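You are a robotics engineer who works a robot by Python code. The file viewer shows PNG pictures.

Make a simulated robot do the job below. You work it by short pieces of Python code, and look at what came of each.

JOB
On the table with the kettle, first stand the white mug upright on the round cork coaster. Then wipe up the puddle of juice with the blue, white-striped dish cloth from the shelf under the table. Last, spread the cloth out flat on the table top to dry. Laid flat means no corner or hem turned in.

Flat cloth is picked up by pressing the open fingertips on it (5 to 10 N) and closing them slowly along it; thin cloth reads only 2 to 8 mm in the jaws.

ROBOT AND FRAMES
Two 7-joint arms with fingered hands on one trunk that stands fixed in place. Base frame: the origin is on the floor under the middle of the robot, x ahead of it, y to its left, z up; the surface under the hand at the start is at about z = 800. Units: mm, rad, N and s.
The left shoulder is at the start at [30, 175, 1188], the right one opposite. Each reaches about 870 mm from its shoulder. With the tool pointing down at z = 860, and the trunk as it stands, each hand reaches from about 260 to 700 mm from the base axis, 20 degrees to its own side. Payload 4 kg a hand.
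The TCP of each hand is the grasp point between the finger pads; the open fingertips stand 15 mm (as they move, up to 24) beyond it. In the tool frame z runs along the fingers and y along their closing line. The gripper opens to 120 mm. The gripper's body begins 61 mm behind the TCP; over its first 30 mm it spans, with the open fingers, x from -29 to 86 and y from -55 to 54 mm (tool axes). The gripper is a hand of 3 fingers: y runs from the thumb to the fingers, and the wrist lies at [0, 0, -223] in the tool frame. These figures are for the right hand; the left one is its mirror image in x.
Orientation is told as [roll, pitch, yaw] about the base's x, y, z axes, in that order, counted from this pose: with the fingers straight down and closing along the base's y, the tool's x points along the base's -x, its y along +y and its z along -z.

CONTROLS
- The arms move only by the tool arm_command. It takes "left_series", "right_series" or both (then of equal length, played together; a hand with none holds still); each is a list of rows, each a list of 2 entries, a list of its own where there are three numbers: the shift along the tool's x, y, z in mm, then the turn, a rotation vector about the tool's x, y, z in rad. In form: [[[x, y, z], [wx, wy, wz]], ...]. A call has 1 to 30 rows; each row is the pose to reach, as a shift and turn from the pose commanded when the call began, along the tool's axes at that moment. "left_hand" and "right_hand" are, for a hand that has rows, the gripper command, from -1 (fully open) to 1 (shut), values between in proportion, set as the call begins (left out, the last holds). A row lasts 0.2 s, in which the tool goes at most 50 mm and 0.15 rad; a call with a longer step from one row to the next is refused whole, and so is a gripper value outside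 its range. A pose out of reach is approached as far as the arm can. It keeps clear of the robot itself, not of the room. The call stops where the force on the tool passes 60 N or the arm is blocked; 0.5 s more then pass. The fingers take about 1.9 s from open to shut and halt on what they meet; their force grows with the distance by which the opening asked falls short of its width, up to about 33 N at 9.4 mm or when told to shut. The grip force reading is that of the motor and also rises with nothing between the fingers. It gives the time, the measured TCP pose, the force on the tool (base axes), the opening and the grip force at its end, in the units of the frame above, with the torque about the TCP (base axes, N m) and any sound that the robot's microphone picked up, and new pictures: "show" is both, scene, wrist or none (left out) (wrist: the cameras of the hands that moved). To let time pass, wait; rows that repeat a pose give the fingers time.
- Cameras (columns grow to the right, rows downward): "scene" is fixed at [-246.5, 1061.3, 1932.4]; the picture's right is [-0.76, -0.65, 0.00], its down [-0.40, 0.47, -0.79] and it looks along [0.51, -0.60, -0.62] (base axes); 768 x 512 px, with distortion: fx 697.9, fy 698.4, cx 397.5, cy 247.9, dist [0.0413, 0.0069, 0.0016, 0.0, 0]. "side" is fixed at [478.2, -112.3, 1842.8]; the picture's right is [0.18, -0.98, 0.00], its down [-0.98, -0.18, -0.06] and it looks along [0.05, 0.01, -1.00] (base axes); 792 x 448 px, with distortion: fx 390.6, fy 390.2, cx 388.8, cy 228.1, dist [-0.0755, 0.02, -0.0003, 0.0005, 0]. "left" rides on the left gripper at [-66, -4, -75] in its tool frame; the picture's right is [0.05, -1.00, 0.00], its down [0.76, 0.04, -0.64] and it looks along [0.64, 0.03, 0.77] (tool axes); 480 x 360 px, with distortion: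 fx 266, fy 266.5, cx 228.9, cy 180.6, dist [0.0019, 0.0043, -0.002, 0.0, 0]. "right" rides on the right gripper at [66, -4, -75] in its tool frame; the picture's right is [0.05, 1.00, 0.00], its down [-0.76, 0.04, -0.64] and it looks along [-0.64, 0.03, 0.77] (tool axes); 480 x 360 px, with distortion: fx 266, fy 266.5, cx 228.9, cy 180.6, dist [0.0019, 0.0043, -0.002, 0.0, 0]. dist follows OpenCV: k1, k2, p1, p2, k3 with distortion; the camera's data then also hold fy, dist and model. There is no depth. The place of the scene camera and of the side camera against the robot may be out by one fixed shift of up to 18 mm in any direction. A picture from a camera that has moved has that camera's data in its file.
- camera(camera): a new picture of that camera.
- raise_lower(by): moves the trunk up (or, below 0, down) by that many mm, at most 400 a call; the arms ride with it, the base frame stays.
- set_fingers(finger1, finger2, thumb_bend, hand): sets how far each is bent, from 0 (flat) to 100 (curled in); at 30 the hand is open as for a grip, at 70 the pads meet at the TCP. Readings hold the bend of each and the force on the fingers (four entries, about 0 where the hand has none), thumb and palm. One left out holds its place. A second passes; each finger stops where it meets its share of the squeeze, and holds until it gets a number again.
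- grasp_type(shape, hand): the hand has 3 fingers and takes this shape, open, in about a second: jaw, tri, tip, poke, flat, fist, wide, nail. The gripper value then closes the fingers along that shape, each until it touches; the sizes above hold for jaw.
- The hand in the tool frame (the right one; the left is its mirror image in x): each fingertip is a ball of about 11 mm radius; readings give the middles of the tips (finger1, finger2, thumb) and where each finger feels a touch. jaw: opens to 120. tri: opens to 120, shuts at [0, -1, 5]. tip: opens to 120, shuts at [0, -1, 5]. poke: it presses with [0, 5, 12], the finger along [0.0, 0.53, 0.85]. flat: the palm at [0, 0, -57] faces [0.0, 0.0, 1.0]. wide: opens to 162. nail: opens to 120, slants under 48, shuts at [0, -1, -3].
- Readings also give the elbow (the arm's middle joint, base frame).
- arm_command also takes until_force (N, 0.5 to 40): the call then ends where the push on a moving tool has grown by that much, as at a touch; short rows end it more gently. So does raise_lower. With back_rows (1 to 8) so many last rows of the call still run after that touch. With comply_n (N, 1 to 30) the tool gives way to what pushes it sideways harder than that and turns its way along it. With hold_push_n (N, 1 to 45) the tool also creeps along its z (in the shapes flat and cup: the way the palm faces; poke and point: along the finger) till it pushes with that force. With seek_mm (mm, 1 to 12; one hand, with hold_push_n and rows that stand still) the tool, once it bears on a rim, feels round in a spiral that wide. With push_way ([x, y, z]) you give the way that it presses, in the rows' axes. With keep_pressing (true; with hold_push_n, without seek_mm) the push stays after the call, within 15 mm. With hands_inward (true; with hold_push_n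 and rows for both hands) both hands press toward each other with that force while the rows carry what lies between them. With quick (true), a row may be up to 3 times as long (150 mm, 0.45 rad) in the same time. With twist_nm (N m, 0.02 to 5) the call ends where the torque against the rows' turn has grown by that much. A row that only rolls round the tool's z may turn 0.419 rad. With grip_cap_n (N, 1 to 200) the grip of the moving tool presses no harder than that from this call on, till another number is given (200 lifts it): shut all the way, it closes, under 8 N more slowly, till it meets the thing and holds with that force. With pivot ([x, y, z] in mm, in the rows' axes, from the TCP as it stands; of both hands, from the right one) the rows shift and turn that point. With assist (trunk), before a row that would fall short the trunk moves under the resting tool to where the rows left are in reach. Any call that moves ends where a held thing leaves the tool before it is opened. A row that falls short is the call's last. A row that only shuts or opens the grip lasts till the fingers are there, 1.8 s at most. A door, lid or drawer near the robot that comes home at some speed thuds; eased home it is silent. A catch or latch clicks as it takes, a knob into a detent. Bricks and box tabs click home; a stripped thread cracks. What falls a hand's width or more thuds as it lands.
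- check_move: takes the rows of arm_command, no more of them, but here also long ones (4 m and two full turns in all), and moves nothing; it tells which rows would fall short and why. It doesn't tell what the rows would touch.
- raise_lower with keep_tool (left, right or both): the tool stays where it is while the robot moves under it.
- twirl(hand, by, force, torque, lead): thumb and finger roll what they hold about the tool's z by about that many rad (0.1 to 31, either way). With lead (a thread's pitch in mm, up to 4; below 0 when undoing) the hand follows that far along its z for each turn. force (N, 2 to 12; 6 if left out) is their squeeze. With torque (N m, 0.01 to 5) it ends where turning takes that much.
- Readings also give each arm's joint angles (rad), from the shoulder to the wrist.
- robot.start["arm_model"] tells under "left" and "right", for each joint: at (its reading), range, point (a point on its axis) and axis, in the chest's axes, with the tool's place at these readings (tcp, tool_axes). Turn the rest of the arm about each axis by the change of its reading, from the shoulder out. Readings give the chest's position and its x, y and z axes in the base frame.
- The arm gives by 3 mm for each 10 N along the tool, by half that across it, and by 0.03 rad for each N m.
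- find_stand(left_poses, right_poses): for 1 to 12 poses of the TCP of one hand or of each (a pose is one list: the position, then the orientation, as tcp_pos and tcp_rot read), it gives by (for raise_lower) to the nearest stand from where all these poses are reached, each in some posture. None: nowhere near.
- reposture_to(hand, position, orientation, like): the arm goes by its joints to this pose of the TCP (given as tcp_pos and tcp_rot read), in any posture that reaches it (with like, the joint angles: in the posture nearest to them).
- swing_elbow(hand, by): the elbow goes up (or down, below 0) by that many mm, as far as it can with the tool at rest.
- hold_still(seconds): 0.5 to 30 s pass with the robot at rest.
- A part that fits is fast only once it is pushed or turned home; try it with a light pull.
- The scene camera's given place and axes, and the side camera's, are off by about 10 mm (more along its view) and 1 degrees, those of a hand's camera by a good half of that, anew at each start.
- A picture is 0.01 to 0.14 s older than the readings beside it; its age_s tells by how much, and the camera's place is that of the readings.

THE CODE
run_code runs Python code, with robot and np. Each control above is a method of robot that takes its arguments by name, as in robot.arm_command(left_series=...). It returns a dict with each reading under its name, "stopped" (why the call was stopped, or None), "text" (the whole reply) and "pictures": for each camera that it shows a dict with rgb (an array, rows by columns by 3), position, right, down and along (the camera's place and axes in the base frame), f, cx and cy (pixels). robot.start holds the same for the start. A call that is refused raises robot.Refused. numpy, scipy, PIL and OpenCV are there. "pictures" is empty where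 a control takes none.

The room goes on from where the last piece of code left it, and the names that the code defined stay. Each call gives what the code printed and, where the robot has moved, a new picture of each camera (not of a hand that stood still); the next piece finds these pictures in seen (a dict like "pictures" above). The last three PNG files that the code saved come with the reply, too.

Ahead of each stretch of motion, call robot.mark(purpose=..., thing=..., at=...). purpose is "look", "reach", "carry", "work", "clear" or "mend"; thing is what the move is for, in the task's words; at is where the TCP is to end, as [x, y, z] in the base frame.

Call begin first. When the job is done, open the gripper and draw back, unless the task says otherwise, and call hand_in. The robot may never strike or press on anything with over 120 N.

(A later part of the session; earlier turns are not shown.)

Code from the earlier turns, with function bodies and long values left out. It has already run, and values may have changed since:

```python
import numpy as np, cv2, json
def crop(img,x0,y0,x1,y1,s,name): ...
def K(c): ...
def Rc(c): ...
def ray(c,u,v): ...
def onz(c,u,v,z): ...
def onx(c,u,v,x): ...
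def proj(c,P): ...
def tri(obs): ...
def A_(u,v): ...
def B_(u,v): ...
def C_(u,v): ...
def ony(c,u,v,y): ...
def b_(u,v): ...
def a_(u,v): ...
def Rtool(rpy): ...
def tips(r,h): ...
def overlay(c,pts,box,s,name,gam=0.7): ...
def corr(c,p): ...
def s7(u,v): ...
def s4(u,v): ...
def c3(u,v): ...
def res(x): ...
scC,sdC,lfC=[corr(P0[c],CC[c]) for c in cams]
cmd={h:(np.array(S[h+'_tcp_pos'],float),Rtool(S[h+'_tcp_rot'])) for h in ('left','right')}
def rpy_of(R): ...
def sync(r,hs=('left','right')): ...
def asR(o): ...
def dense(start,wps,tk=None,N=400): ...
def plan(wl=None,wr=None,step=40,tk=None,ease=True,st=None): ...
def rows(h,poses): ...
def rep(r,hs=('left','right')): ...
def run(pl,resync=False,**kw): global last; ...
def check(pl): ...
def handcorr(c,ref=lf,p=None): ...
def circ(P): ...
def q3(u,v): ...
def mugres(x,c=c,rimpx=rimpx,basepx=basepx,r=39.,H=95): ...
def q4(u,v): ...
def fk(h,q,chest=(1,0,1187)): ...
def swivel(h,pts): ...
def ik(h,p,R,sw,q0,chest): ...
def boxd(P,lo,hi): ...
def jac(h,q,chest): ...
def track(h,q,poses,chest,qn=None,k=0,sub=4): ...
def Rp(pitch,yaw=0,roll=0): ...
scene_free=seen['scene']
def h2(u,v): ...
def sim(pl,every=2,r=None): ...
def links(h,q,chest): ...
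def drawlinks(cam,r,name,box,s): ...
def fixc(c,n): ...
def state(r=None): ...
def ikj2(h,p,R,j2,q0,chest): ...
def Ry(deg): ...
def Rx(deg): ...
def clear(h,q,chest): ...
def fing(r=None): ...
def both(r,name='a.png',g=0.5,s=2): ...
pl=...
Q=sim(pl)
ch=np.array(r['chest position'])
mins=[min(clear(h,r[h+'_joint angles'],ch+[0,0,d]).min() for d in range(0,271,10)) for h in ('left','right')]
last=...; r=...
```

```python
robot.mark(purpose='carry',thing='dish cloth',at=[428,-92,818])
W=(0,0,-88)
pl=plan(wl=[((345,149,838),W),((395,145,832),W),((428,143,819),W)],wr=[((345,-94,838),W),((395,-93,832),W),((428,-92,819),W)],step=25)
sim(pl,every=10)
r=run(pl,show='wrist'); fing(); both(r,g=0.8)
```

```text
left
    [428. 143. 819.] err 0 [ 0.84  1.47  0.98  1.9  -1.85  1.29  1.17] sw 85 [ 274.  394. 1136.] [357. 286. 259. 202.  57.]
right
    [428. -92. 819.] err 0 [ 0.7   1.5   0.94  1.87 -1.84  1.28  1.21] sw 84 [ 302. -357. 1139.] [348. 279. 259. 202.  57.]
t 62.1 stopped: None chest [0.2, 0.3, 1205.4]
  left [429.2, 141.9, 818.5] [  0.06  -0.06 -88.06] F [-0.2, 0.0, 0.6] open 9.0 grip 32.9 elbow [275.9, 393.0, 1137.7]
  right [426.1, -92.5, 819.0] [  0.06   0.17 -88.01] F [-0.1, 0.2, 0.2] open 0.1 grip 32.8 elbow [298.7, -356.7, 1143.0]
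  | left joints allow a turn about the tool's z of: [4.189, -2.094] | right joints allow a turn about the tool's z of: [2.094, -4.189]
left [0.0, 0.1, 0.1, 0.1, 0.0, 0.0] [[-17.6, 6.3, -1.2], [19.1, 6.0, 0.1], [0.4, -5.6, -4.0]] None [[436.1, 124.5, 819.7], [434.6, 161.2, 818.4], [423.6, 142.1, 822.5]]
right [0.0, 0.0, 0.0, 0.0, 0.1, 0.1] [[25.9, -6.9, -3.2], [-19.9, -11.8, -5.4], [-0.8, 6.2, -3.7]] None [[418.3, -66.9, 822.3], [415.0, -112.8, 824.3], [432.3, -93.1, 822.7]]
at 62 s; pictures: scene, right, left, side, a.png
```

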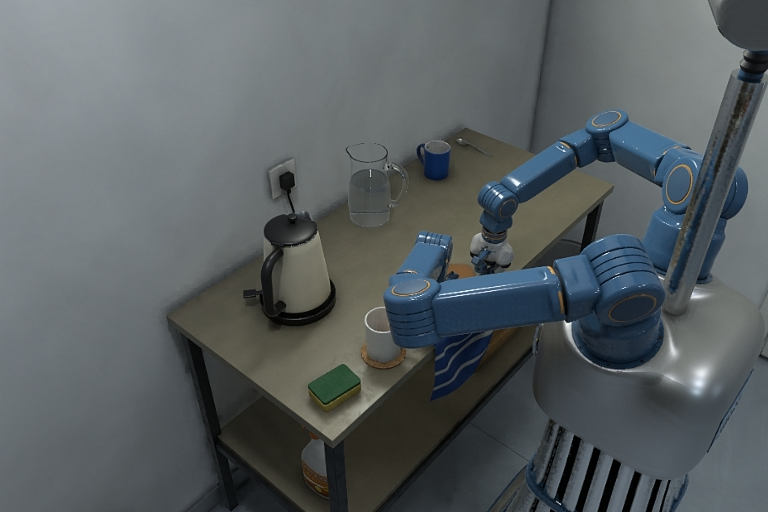

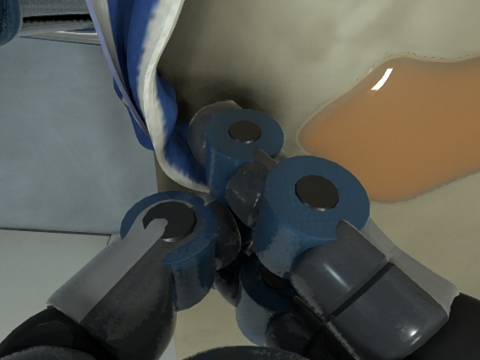

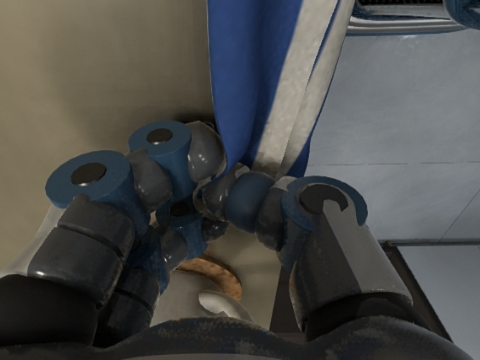

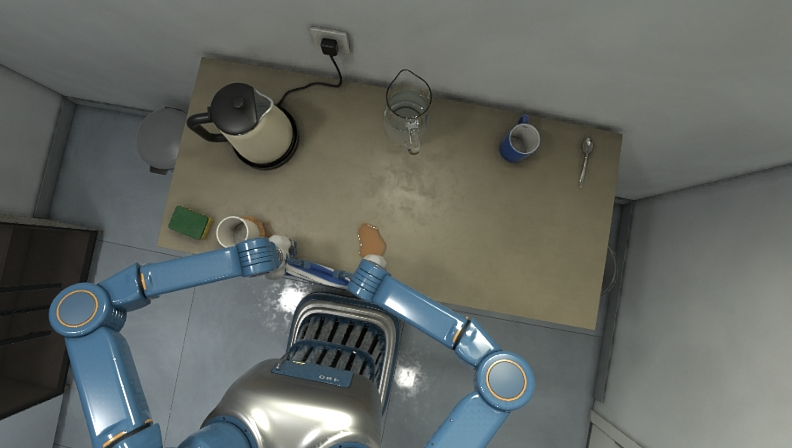

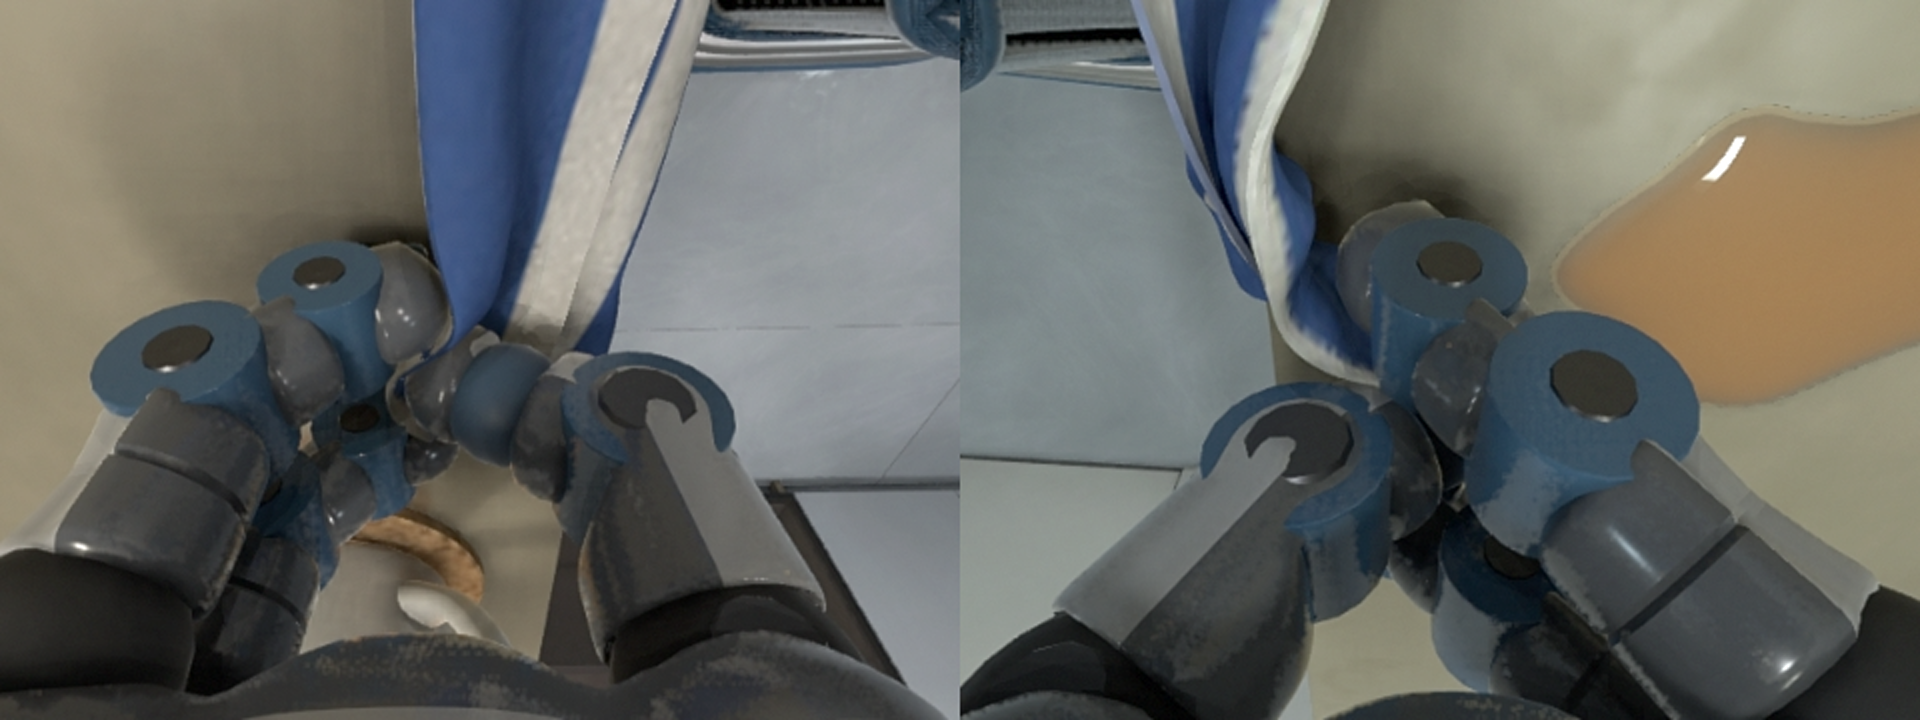

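```python
robot.mark(purpose='work',thing='puddle of juice',at=[585,-100,815])
RW=asR(W)
pl={'left':[(np.array((x,143,819.)),RW) for x in (432,437,442,448)],'right':[(np.array((x,y,819.)),RW) for x,y in ((432,-91),(437,-88),(442,-84),(448,-79))]}
r=run(pl,hold_push_n=5,show='wrist',resync=True); fing(); both(r,g=0.8)
```

```text
t 63.7 stopped: None chest [0.4, 0.4, 1205.4]
  left [449.8, 141.4, 812.6] [  0.06  -0.17 -88.06] F [-0.4, -0.3, 0.5] open 8.9 grip 32.7 elbow [284.1, 380.0, 1140.0]
  right [446.5, -80.1, 812.5] [  0.06   0.17 -88.01] F [-0.3, -0.3, 0.2] open 0.1 grip 32.6 elbow [313.6, -339.0, 1136.3]
  | left joints allow a turn about the tool's z of: [4.189, -2.094] | right joints allow a turn about the tool's z of: [2.094, -4.189]
left [0.1, 0.1, 0.0, 0.1, 0.1, 0.1] [[-17.6, 6.3, -1.2], [19.1, 6.0, 0.1], [0.4, -5.6, -4.0]] None [[456.7, 124.0, 813.9], [455.2, 160.7, 812.4], [444.2, 141.6, 816.6]]
right [0.0, 0.0, 0.0, 0.0, 0.1, 0.0] [[25.9, -6.9, -3.2], [-19.9, -11.8, -5.4], [-0.8, 6.2, -3.7]] None [[438.7, -54.5, 815.8], [435.4, -100.4, 817.8], [452.7, -80.7, 816.2]]
at 64 s; pictures: scene, right, left, side, a.png
```

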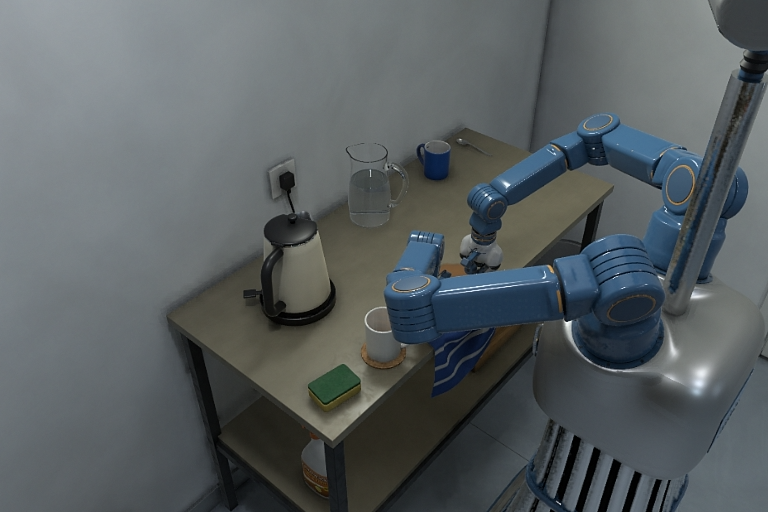

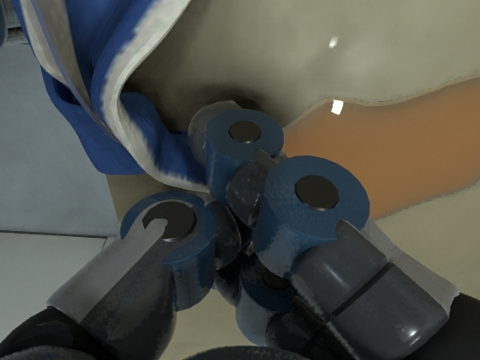

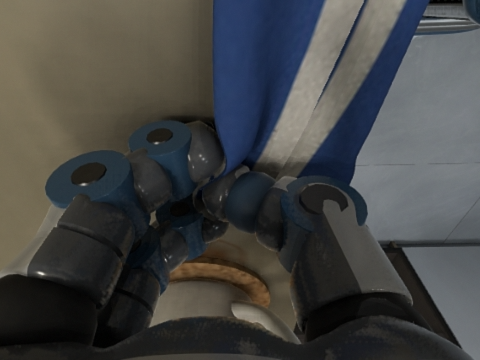

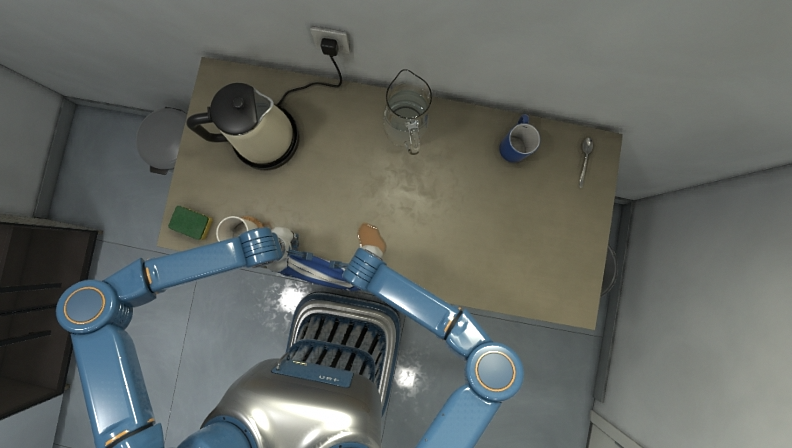

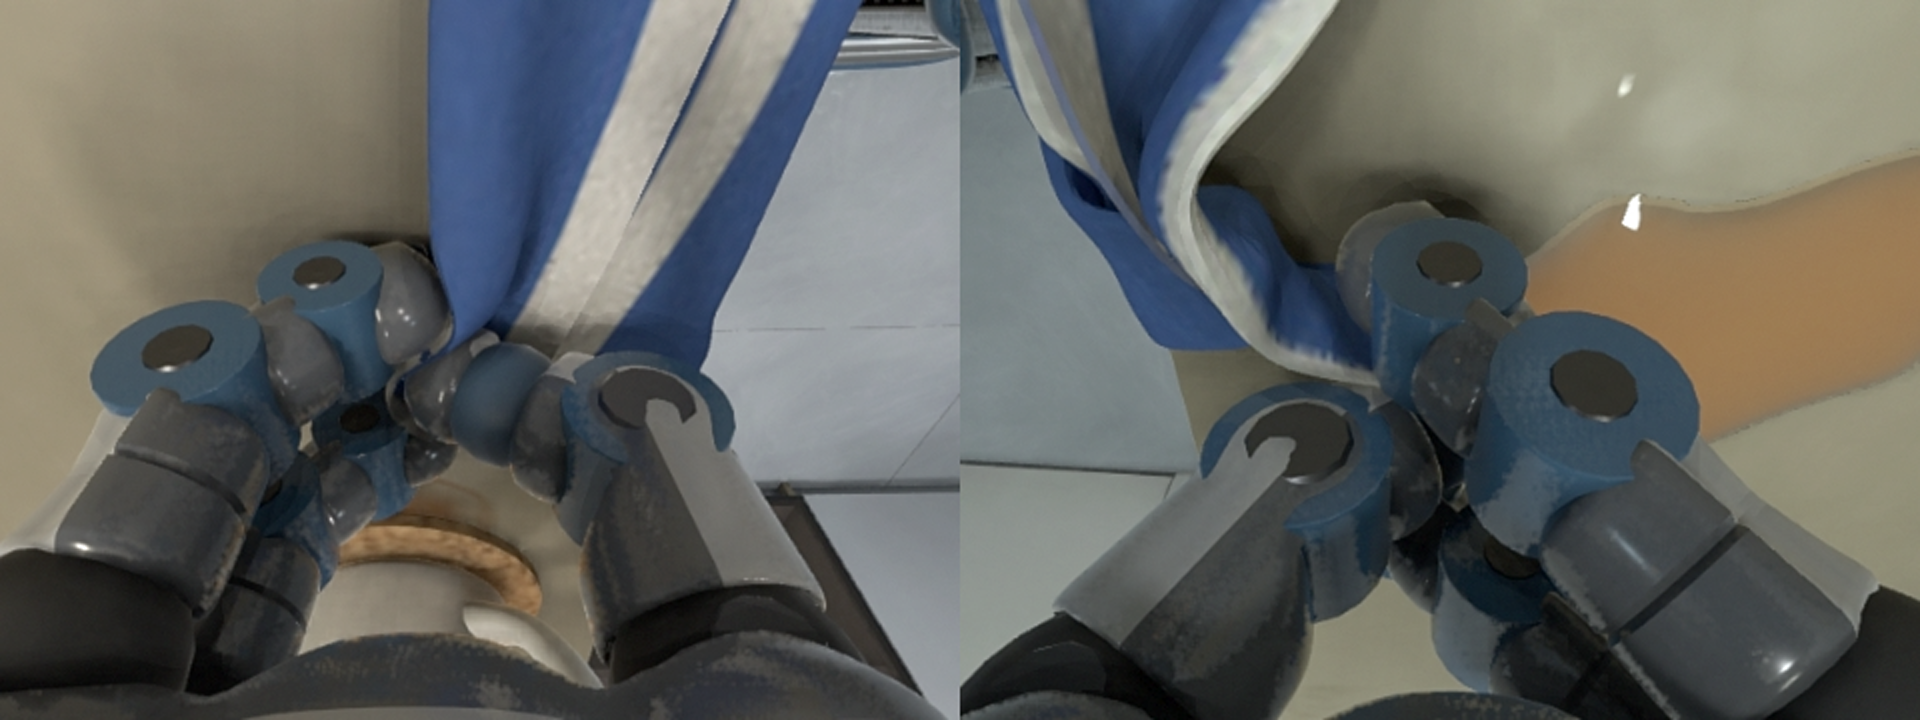

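```python
zz=np.array([(447,-80),(462,-60),(476,-102),(492,-54),(506,-110),(523,-47),(538,-98),(551,-50),(566,-95),(585,-122)],float)
d=np.r_[0,np.cumsum(np.linalg.norm(np.diff(zz,axis=0),axis=1))]
rowsR=[]
for a,b in zip(zz[:-1],zz[1:]):
    n=max(2,int(round(np.linalg.norm(b-a)/17)))
    rowsR+=[a+(b-a)*k/n for k in range(1,n+1)]
rowsR=np.array(rowsR);print(len(rowsR))
t=np.linspace(0,1,len(rowsR)+1)[1:]
xl=rowsR[:,0]+np.interp(t,[0,0.18,0.85,1],[3,45,45,15]); yl=np.interp(t,[0,0.2,0.85,1],[142,141,139,122])
zl,zr=cmd['left'][0][2],cmd['right'][0][2]
plw={'left':[(np.array((x,y,zl)),RW) for x,y in zip(xl,yl)],'right':[(np.array((x,y,zr)),RW) for x,y in rowsR]}
print('spacing',np.hypot(xl-rowsR[:,0],yl-rowsR[:,1]).round())
c_=check(plw); Q=sim(plw,every=30)
```

```text
26
spacing [212. 203. 217. 233. 247. 231. 216. 200. 218. 236. 254. 239. 223. 208. 192. 209. 225. 242. 226. 210. 194. 209. 218. 228. 236. 244.]
every row is in reach
left fingertips at the last pose, as now bent (base frame): [[607.0, 106.0, 814.0], [605.0, 143.0, 813.0], [595.0, 123.0, 817.0]]
right fingertips at the last pose, as now bent (base frame): [[577.0, -97.0, 816.0], [575.0, -143.0, 818.0], [591.0, -122.0, 817.0]]
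left
    [600. 122. 813.] err 0 [ 0.45  1.66  1.06  0.99 -1.66  1.29  0.67] sw 86 [ 341.  267. 1124.] [320. 254. 250. 195.  51.]
right
    [ 585. -122.  812.] err 0 [ 0.48  1.62  1.02  1.1  -1.65  1.27  0.66] sw 84 [ 338. -282. 1130.] [327. 261. 254. 195.  51.]
at 65 s; pictures: scene, side
```

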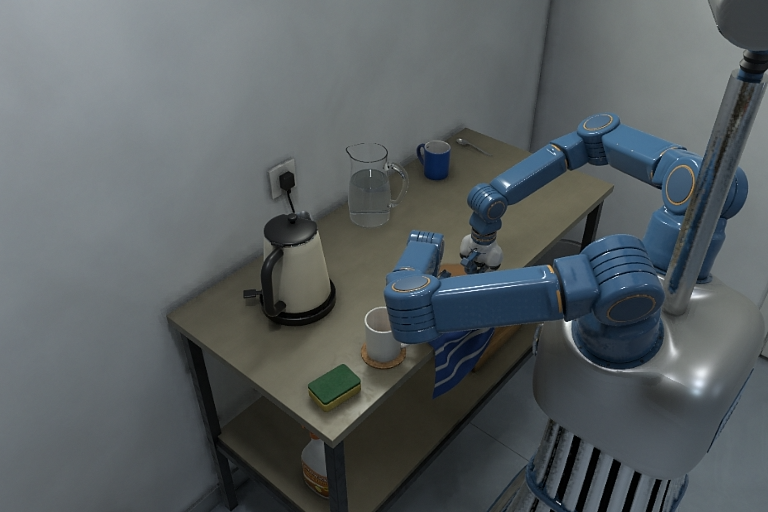

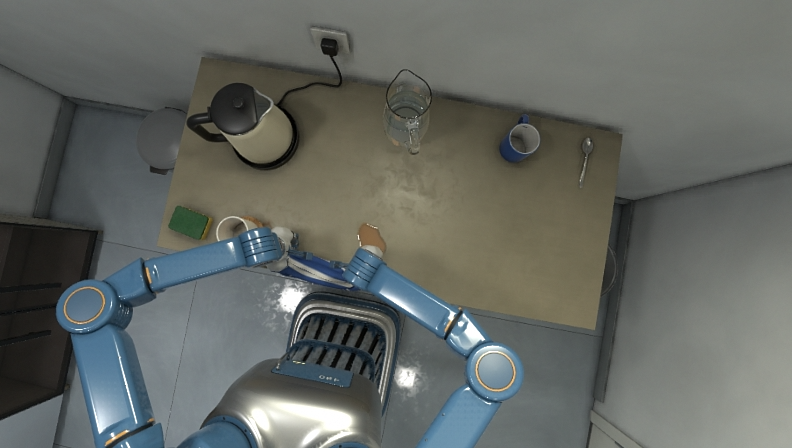

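```python
r=run({h:plw[h][:11] for h in plw},hold_push_n=4,show='wrist'); fing(); both(r,g=0.8)
```

```text
t 67.4 stopped: None chest [-0.1, 0.6, 1205.4]
  left [549.9, 140.0, 812.1] [  0.06  -0.34 -88.18] F [-2.5, -2.6, 2.5] open 7.7 grip 33.4 elbow [321.5, 324.8, 1136.0]
  right [505.1, -107.9, 811.7] [  0.17   0.4  -88.12] F [-0.1, 3.2, 3.4] open 0.1 grip 33.0 elbow [321.2, -327.9, 1151.1]
  | left joints allow a turn about the tool's z of: [3.84, -2.269] | right joints allow a turn about the tool's z of: [2.094, -3.84]
left [0.0, 0.0, 0.0, 0.0, 0.0, 0.0] [[-18.2, 6.2, 0.3], [19.1, 6.0, 0.1], [0.4, -5.6, -4.0]] None [[556.7, 122.0, 811.9], [555.3, 159.3, 811.9], [544.3, 140.2, 816.1]]
right [0.2, 0.1, 0.0, 0.1, 0.0, 0.0] [[25.9, -6.9, -3.2], [-19.9, -11.8, -5.4], [-0.8, 6.2, -3.7]] None [[497.3, -82.3, 815.1], [493.9, -128.2, 816.9], [511.3, -108.5, 815.4]]
at 68 s; pictures: scene, right, left, side, a.png
```

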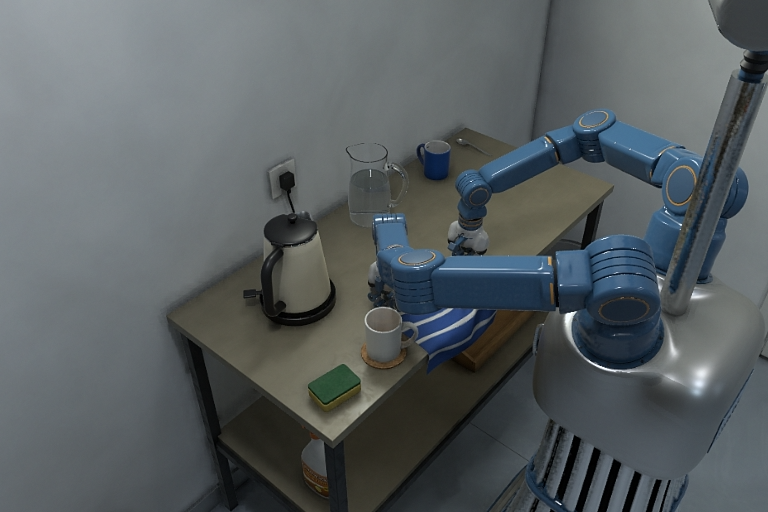

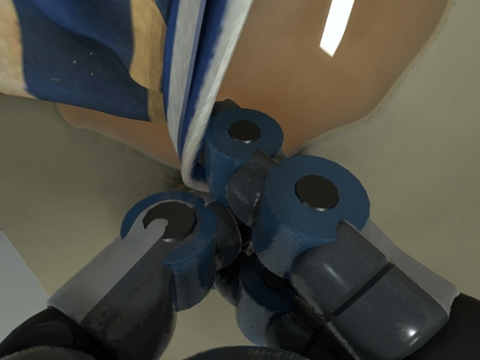

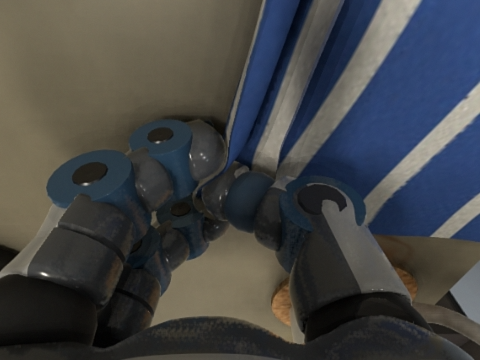

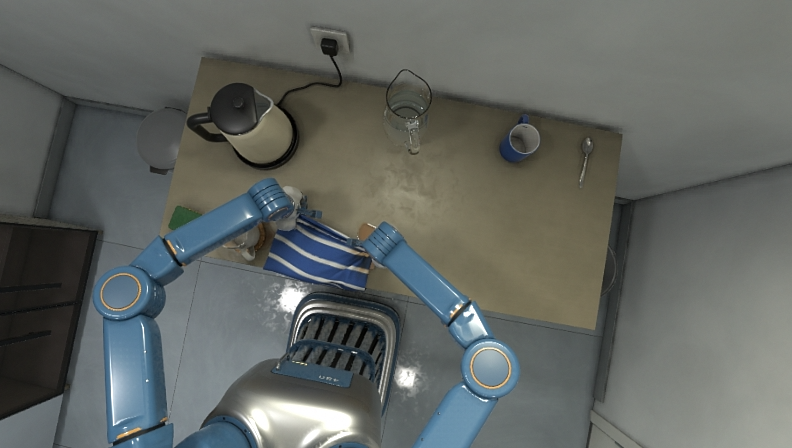

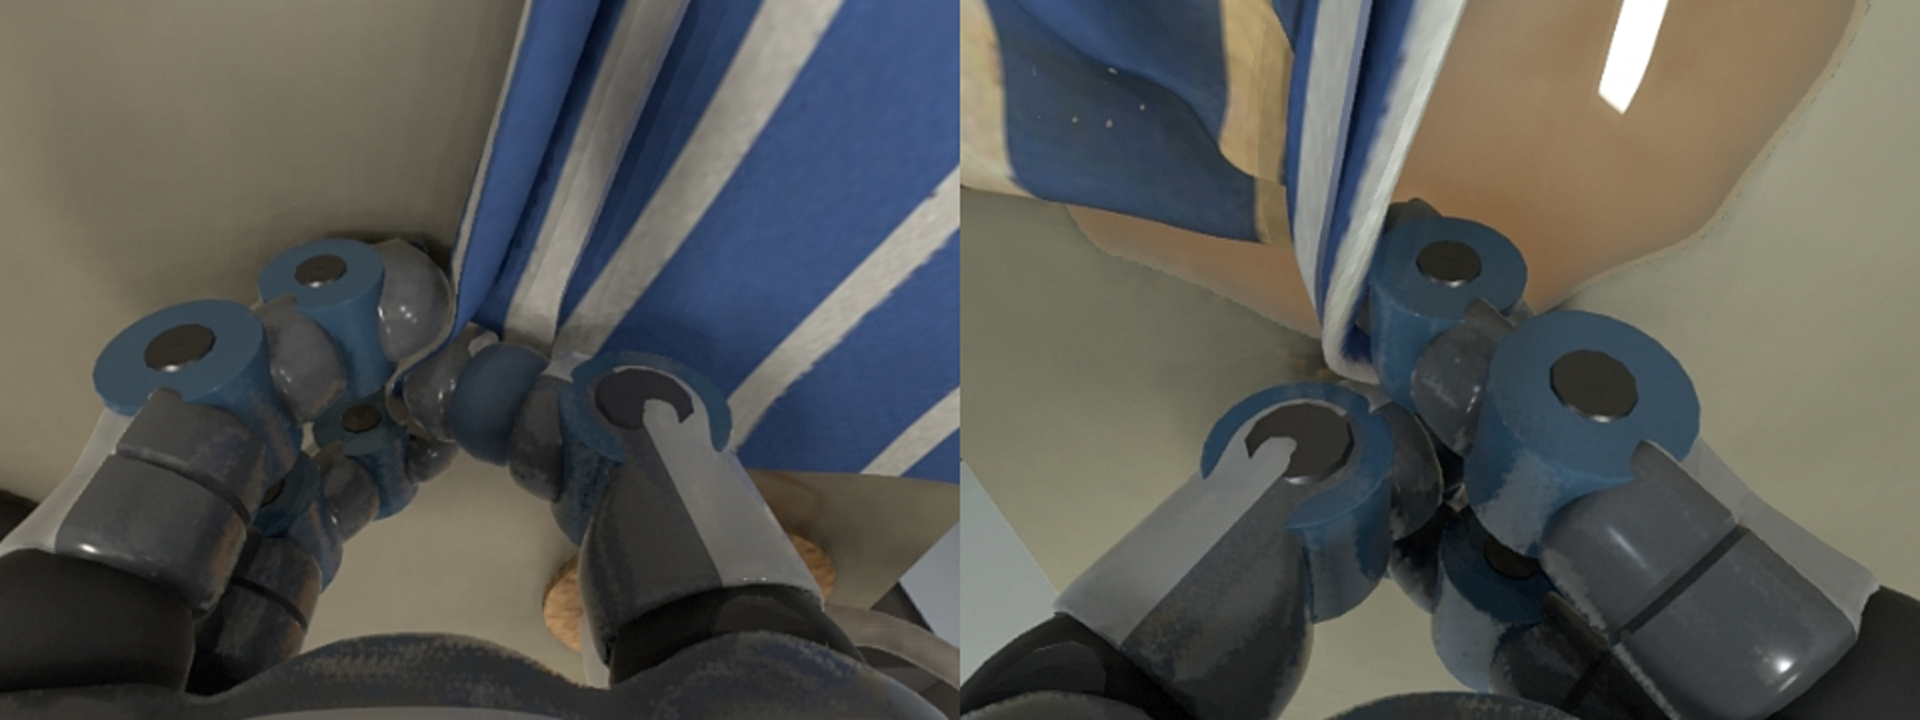

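```python
robot.mark(purpose='work',thing='puddle of juice',at=[590,-195,812])
zl,zr=last['left_tcp_pos'][2],last['right_tcp_pos'][2]
sync(last)
pl=plan(wl=[((556,95,zl),W),((570,55,zl),W),((592,42,zl),W)],wr=[((520,-142,zr),W),((550,-182,zr),W),((588,-197,zr),W)],step=10)
print(len(pl['left'])); sim(pl,every=30)
r=run(pl,hold_push_n=3,show='wrist',resync=True); fing(); both(r,g=0.8)
```

```text
14
left
    [592.  42. 812.] err 0 [ 0.29  1.7   1.03  0.94 -1.64  1.28  0.78] sw 85 [ 352.  215. 1125.] [317. 254. 251. 195.  50.]
right
    [ 588. -197.  812.] err 0 [ 0.58  1.55  0.96  1.09 -1.58  1.22  0.52] sw 79 [ 324. -319. 1140.] [341. 274. 263. 194.  50.]
t 71.0 stopped: None chest [-0.2, 0.4, 1205.4]
  left [593.1, 43.5, 812.1] [  0.06   0.46 -87.66] F [-1.1, 0.7, 3.2] open 7.7 grip 33.3 elbow [354.4, 216.9, 1129.7]
  right [588.1, -200.5, 810.5] [  0.06  -0.4  -88.12] F [-0.5, 0.5, 3.6] open 0.1 grip 32.9 elbow [327.5, -320.0, 1145.2]
  | left joints allow a turn about the tool's z of: [3.665, -2.094] | right joints allow a turn about the tool's z of: [2.443, -3.491]
left [0.0, 0.0, 0.0, 0.1, 0.0, 0.0] [[-18.2, 6.2, 0.3], [19.1, 6.0, 0.1], [0.4, -5.6, -4.0]] None [[600.0, 25.6, 811.7], [598.3, 62.8, 812.2], [587.5, 43.6, 816.1]]
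right [1.0, 0.1, 0.0, 0.0, 0.0, 0.0] [[25.9, -6.9, -3.2], [-19.9, -11.8, -5.4], [-0.8, 6.2, -3.7]] [[21.9, -7.1, 10.0], None, None] [[580.4, -174.8, 813.5], [577.0, -220.7, 816.0], [594.3, -201.1, 814.2]]
at 71 s; pictures: scene, right, left, side, a.png
```

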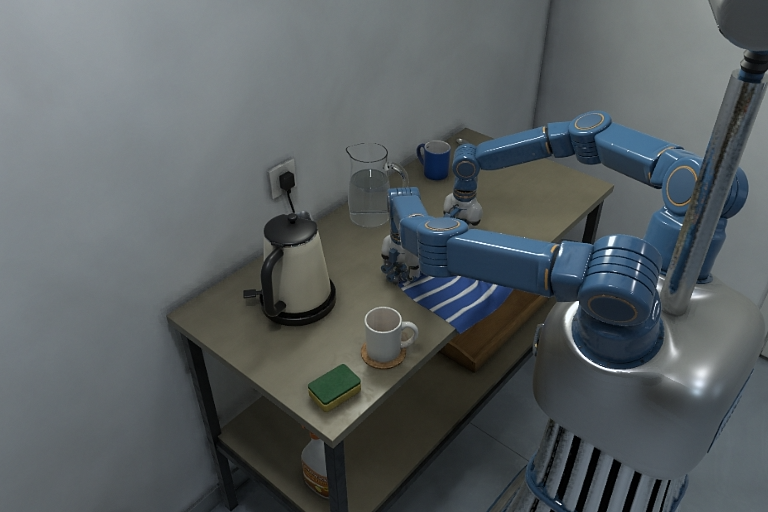

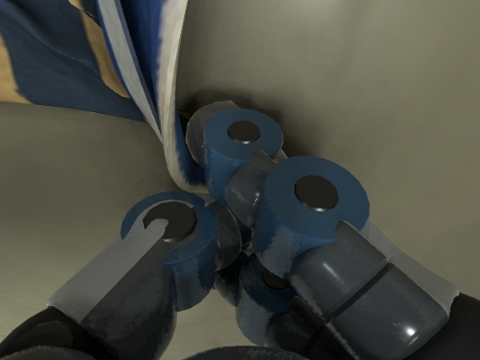

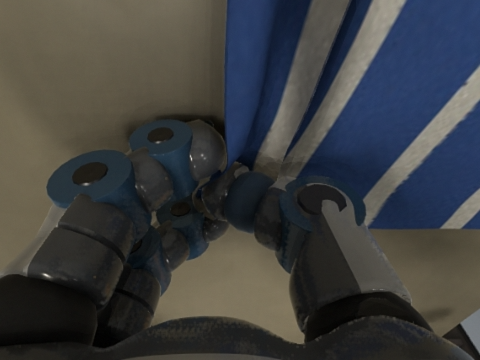

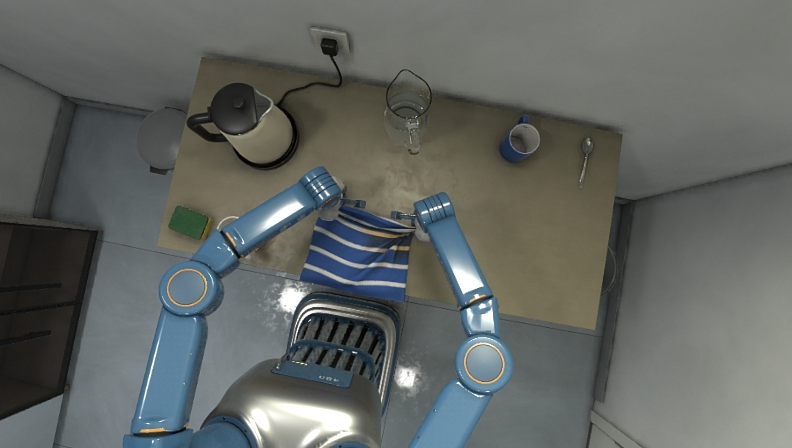

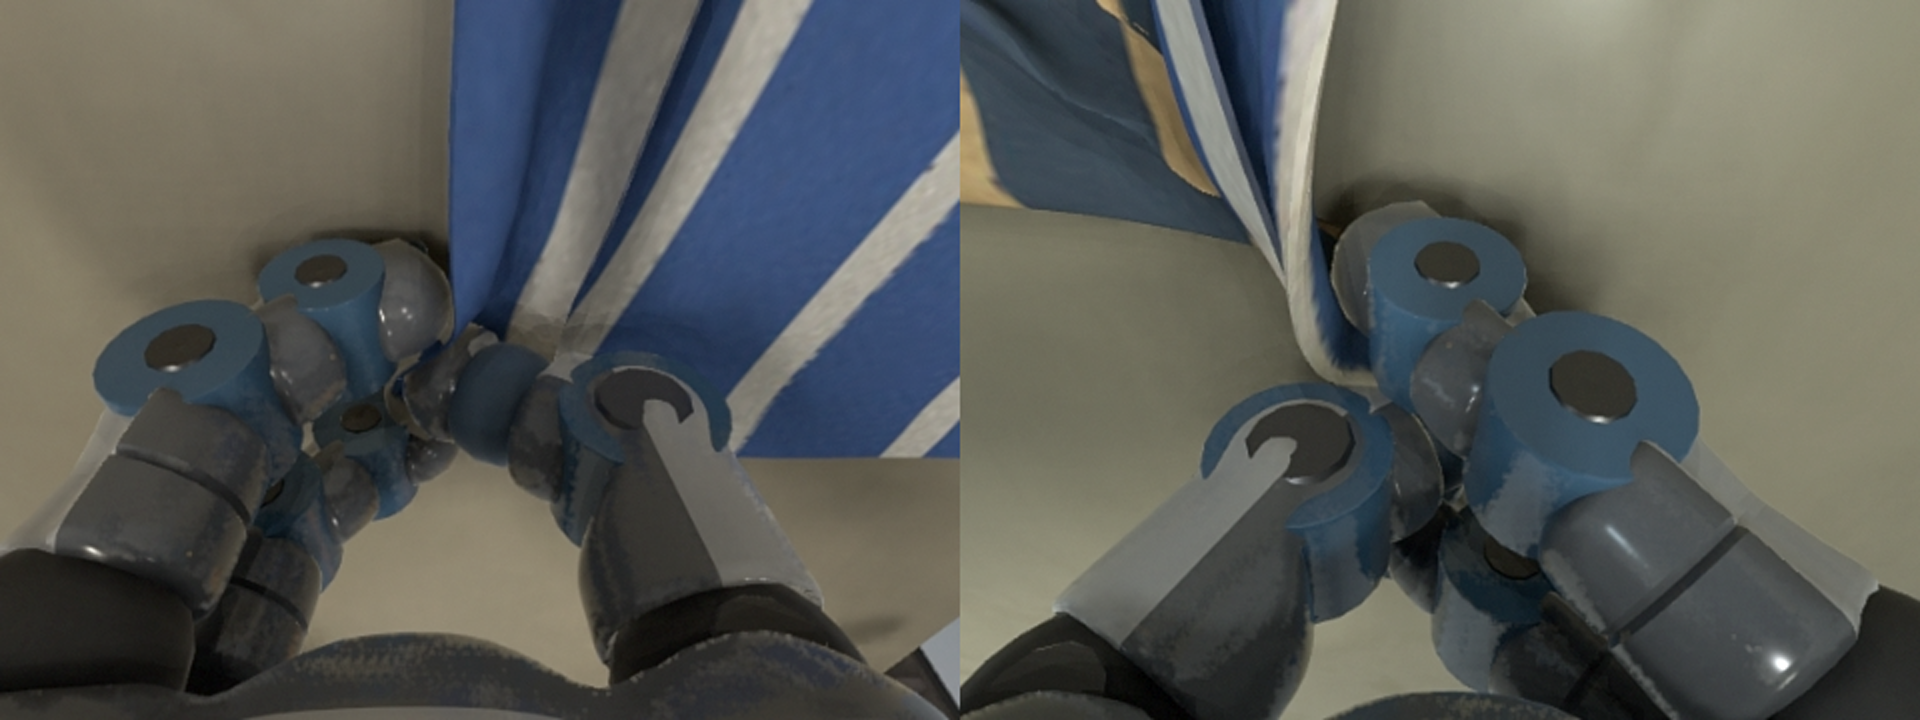

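```python
PUD=np.array([(554,-44),(545,-76),(507,-110),(483,-105),(451,-77),(472,-48),(527,-34)],float)
PUD3=np.c_[PUD,np.full(len(PUD),802.)]
overlay(fixc(seen['side'],'side'),PUD3,(280,180,450,310),7,'a.png',0.8)
```

```text
at 71 s; pictures: a.png
```

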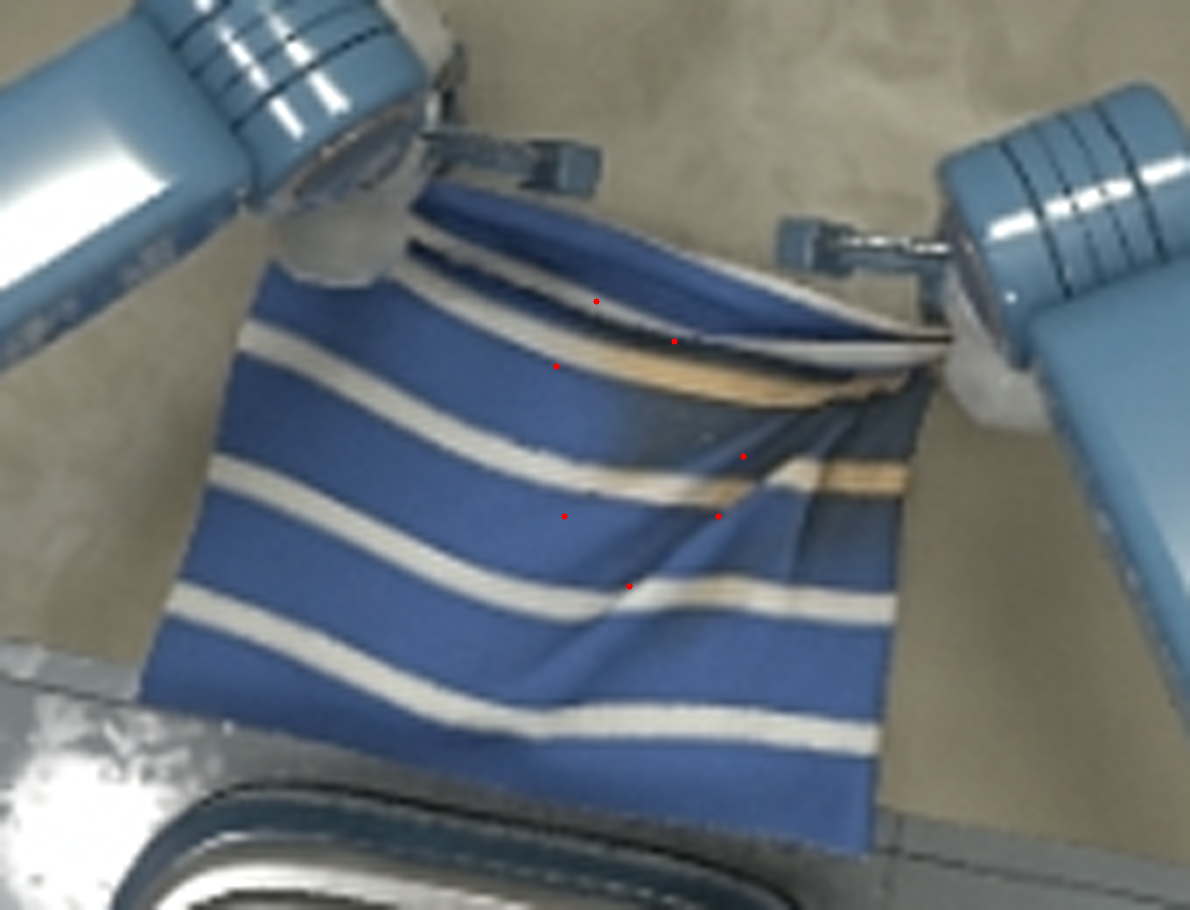

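```python
print([onz(sdC,*c3(822,403),z) for z in (890,920,950)])
overlay(fixc(scene_free,'scene'),[(726,-136,935),(716,-136,935),(716,-136,900),(772,-100,800),(780,-393,800)],(335,130,465,235),7,'a.png',0.7)
def Wp(p): return Ry(p)@Rp(0,-88)
plf=plan(wl=[((640,41,818),Wp(-9)),((675,40,850),Wp(-16)),((688,39,930),Wp(-21)),((694,39,1052),Wp(-25))],
         wr=[((636,-200,818),Wp(-9)),((672,-202,850),Wp(-16)),((686,-203,930),Wp(-21)),((694,-203,1052),Wp(-25))],step=15)
print(len(plf['left']));Q=sim(plf,every=5);c_=check(plf)
```

```text
[array([ 737.06, -136.02,  890.  ]), array([ 729.07, -135.49,  920.  ]), array([ 721.08, -134.97,  950.  ])]
22
left
    [652.  41. 824.] err 0 [ 0.21  1.7   0.99  0.8  -1.68  1.12  0.74] sw 82 [ 356.  192. 1133.] [323. 261. 262. 202.  60.]
    [683.  39. 886.] err 0 [ 0.21  1.59  1.    0.89 -1.72  1.09  0.81] sw 80 [ 361.  204. 1167.] [348. 294. 303. 257. 120.]
    [690.  39. 958.] err 0 [ 0.22  1.46  1.03  1.01 -1.72  1.14  0.87] sw 79 [ 361.  221. 1208.] [380. 334. 353. 325. 190.]
    [ 694.   39. 1031.] err 0 [ 0.2   1.35  1.07  1.05 -1.69  1.21  0.87] sw 79 [ 357.  228. 1246.] [409. 372. 401. 394. 262.]
    [ 694.   39. 1052.] err 0 [ 0.2   1.32  1.09  1.06 -1.68  1.23  0.87] sw 79 [ 356.  229. 1256.] [417. 383. 412. 414. 283.]
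right
    [ 649. -200.  824.] err 0 [ 0.52  1.54  0.94  0.97 -1.61  1.05  0.49] sw 77 [ 333. -303. 1146.] [343. 278. 271. 203.  61.]
    [ 681. -203.  886.] err 0 [ 0.52  1.45  0.97  1.04 -1.64  1.02  0.54] sw 77 [ 333. -313. 1178.] [367. 309. 311. 257. 120.]
    [ 689. -203.  958.] err 0 [ 0.53  1.32  1.02  1.14 -1.63  1.05  0.58] sw 76 [ 327. -327. 1218.] [398. 349. 361. 324. 190.]
    [ 694. -203. 1031.] err 0 [ 0.52  1.21  1.08  1.17 -1.58  1.11  0.57] sw 76 [ 321. -331. 1255.] [427. 386. 410. 393. 262.]
    [ 694. -203. 1052.] err 0 [ 0.51  1.18  1.1   1.17 -1.57  1.13  0.57] sw 76 [ 319. -331. 1266.] [435. 397. 423. 414. 283.]
every row is in reach
left fingertips at the last pose, as now bent (base frame): [[700.0, 20.0, 1053.0], [699.0, 58.0, 1053.0], [688.0, 39.0, 1052.0]]
right fingertips at the last pose, as now bent (base frame): [[687.0, -176.0, 1050.0], [684.0, -222.0, 1051.0], [699.0, -201.0, 1057.0]]
at 71 s; pictures: scene, side, a.png
```

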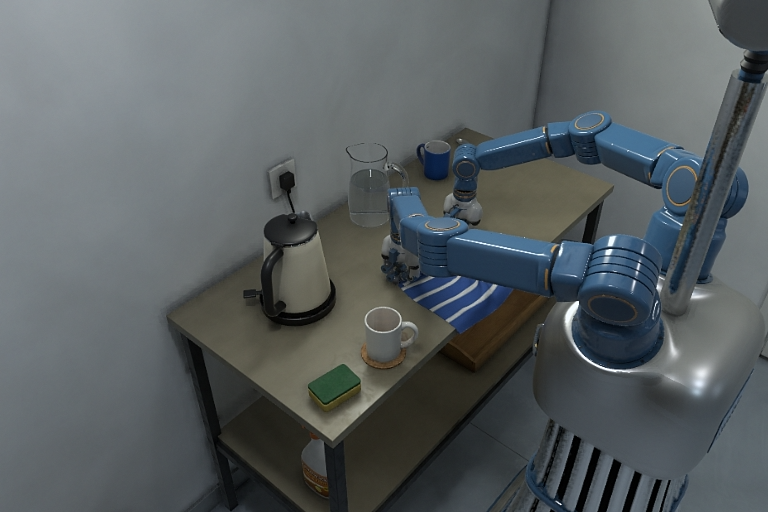

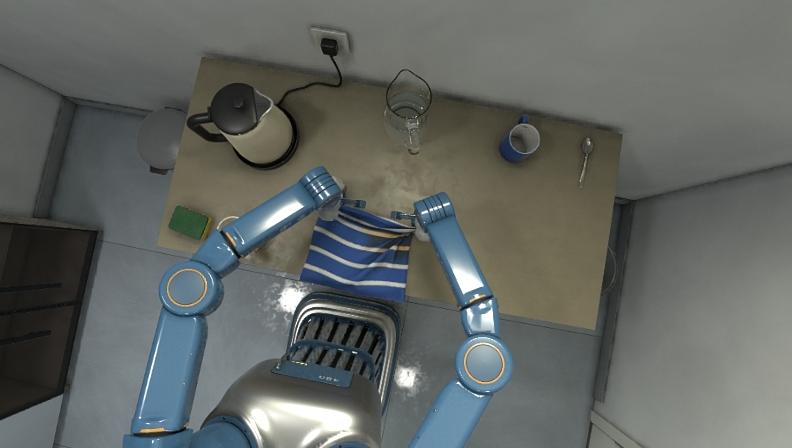

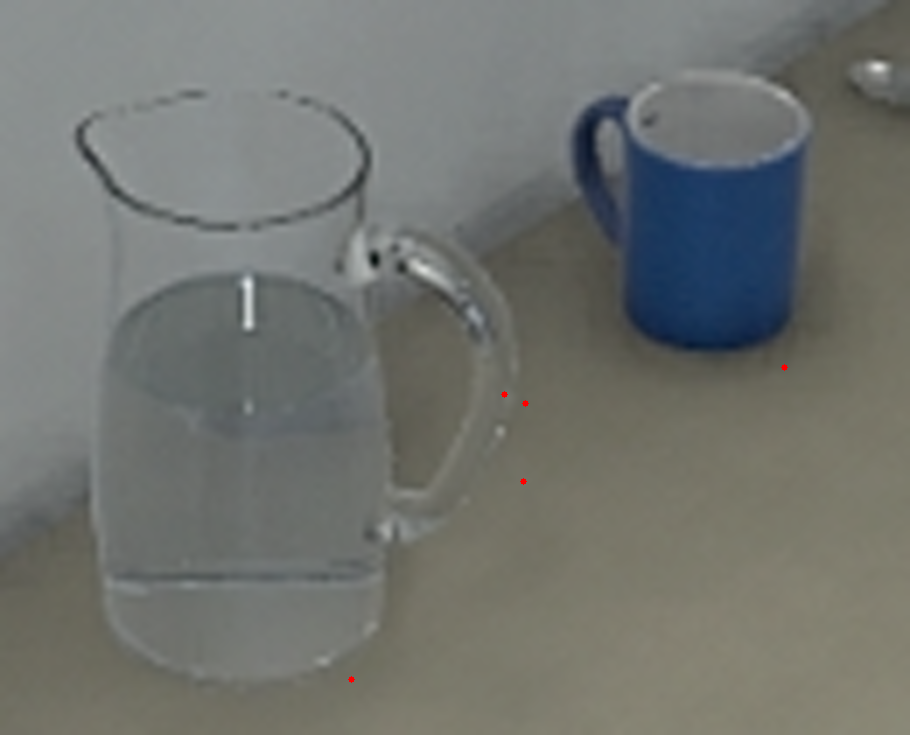

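```python
robot.mark(purpose='work',thing='puddle of juice',at=[694,-203,1052])
r=run(plf,show='wrist'); fing(); both(r,g=0.8)
sdn=fixc(robot.camera(camera='side')['pictures']['side'],'side'); scn=fixc(robot.camera(camera='scene')['pictures']['scene'],'scene')
overlay(sdn,PUD3,(280,120,480,310),5,'b.png',0.8); overlay(scn,PUD3,(320,120,540,340),4,'c.png',0.8)
```

```text
t 75.9 stopped: None chest [0.9, -0.4, 1202.0]
  left [695.1, 39.6, 1050.8] [ 24.92  -0.52 -88.29] F [0.2, 0.0, 0.0] open 6.4 grip 32.7 elbow [355.6, 227.8, 1255.3]
  right [695.9, -201.1, 1050.1] [ 24.69  -1.03 -88.12] F [0.2, -0.1, -0.7] open 0.1 grip 33.4 elbow [318.9, -326.0, 1266.9]
  | left joints allow a turn about the tool's z of: [3.84, -2.094] | right joints allow a turn about the tool's z of: [2.443, -3.491]
left [0.0, 0.0, 0.1, 0.0, 0.0, 0.1] [[-18.2, 6.2, 0.3], [19.1, 6.0, 0.1], [0.2, -6.1, -2.8]] None [[701.4, 21.6, 1053.3], [700.0, 58.9, 1053.1], [688.4, 39.6, 1050.8]]
right [0.0, 0.1, 0.0, 0.0, 0.0, 0.0] [[25.9, -6.9, -3.2], [-19.9, -11.8, -5.4], [-0.8, 6.2, -3.7]] None [[687.4, -175.5, 1049.7], [683.6, -221.4, 1050.4], [700.0, -201.7, 1056.1]]
at 77 s; pictures: scene, right, left, side, a.png, b.png, c.png
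```

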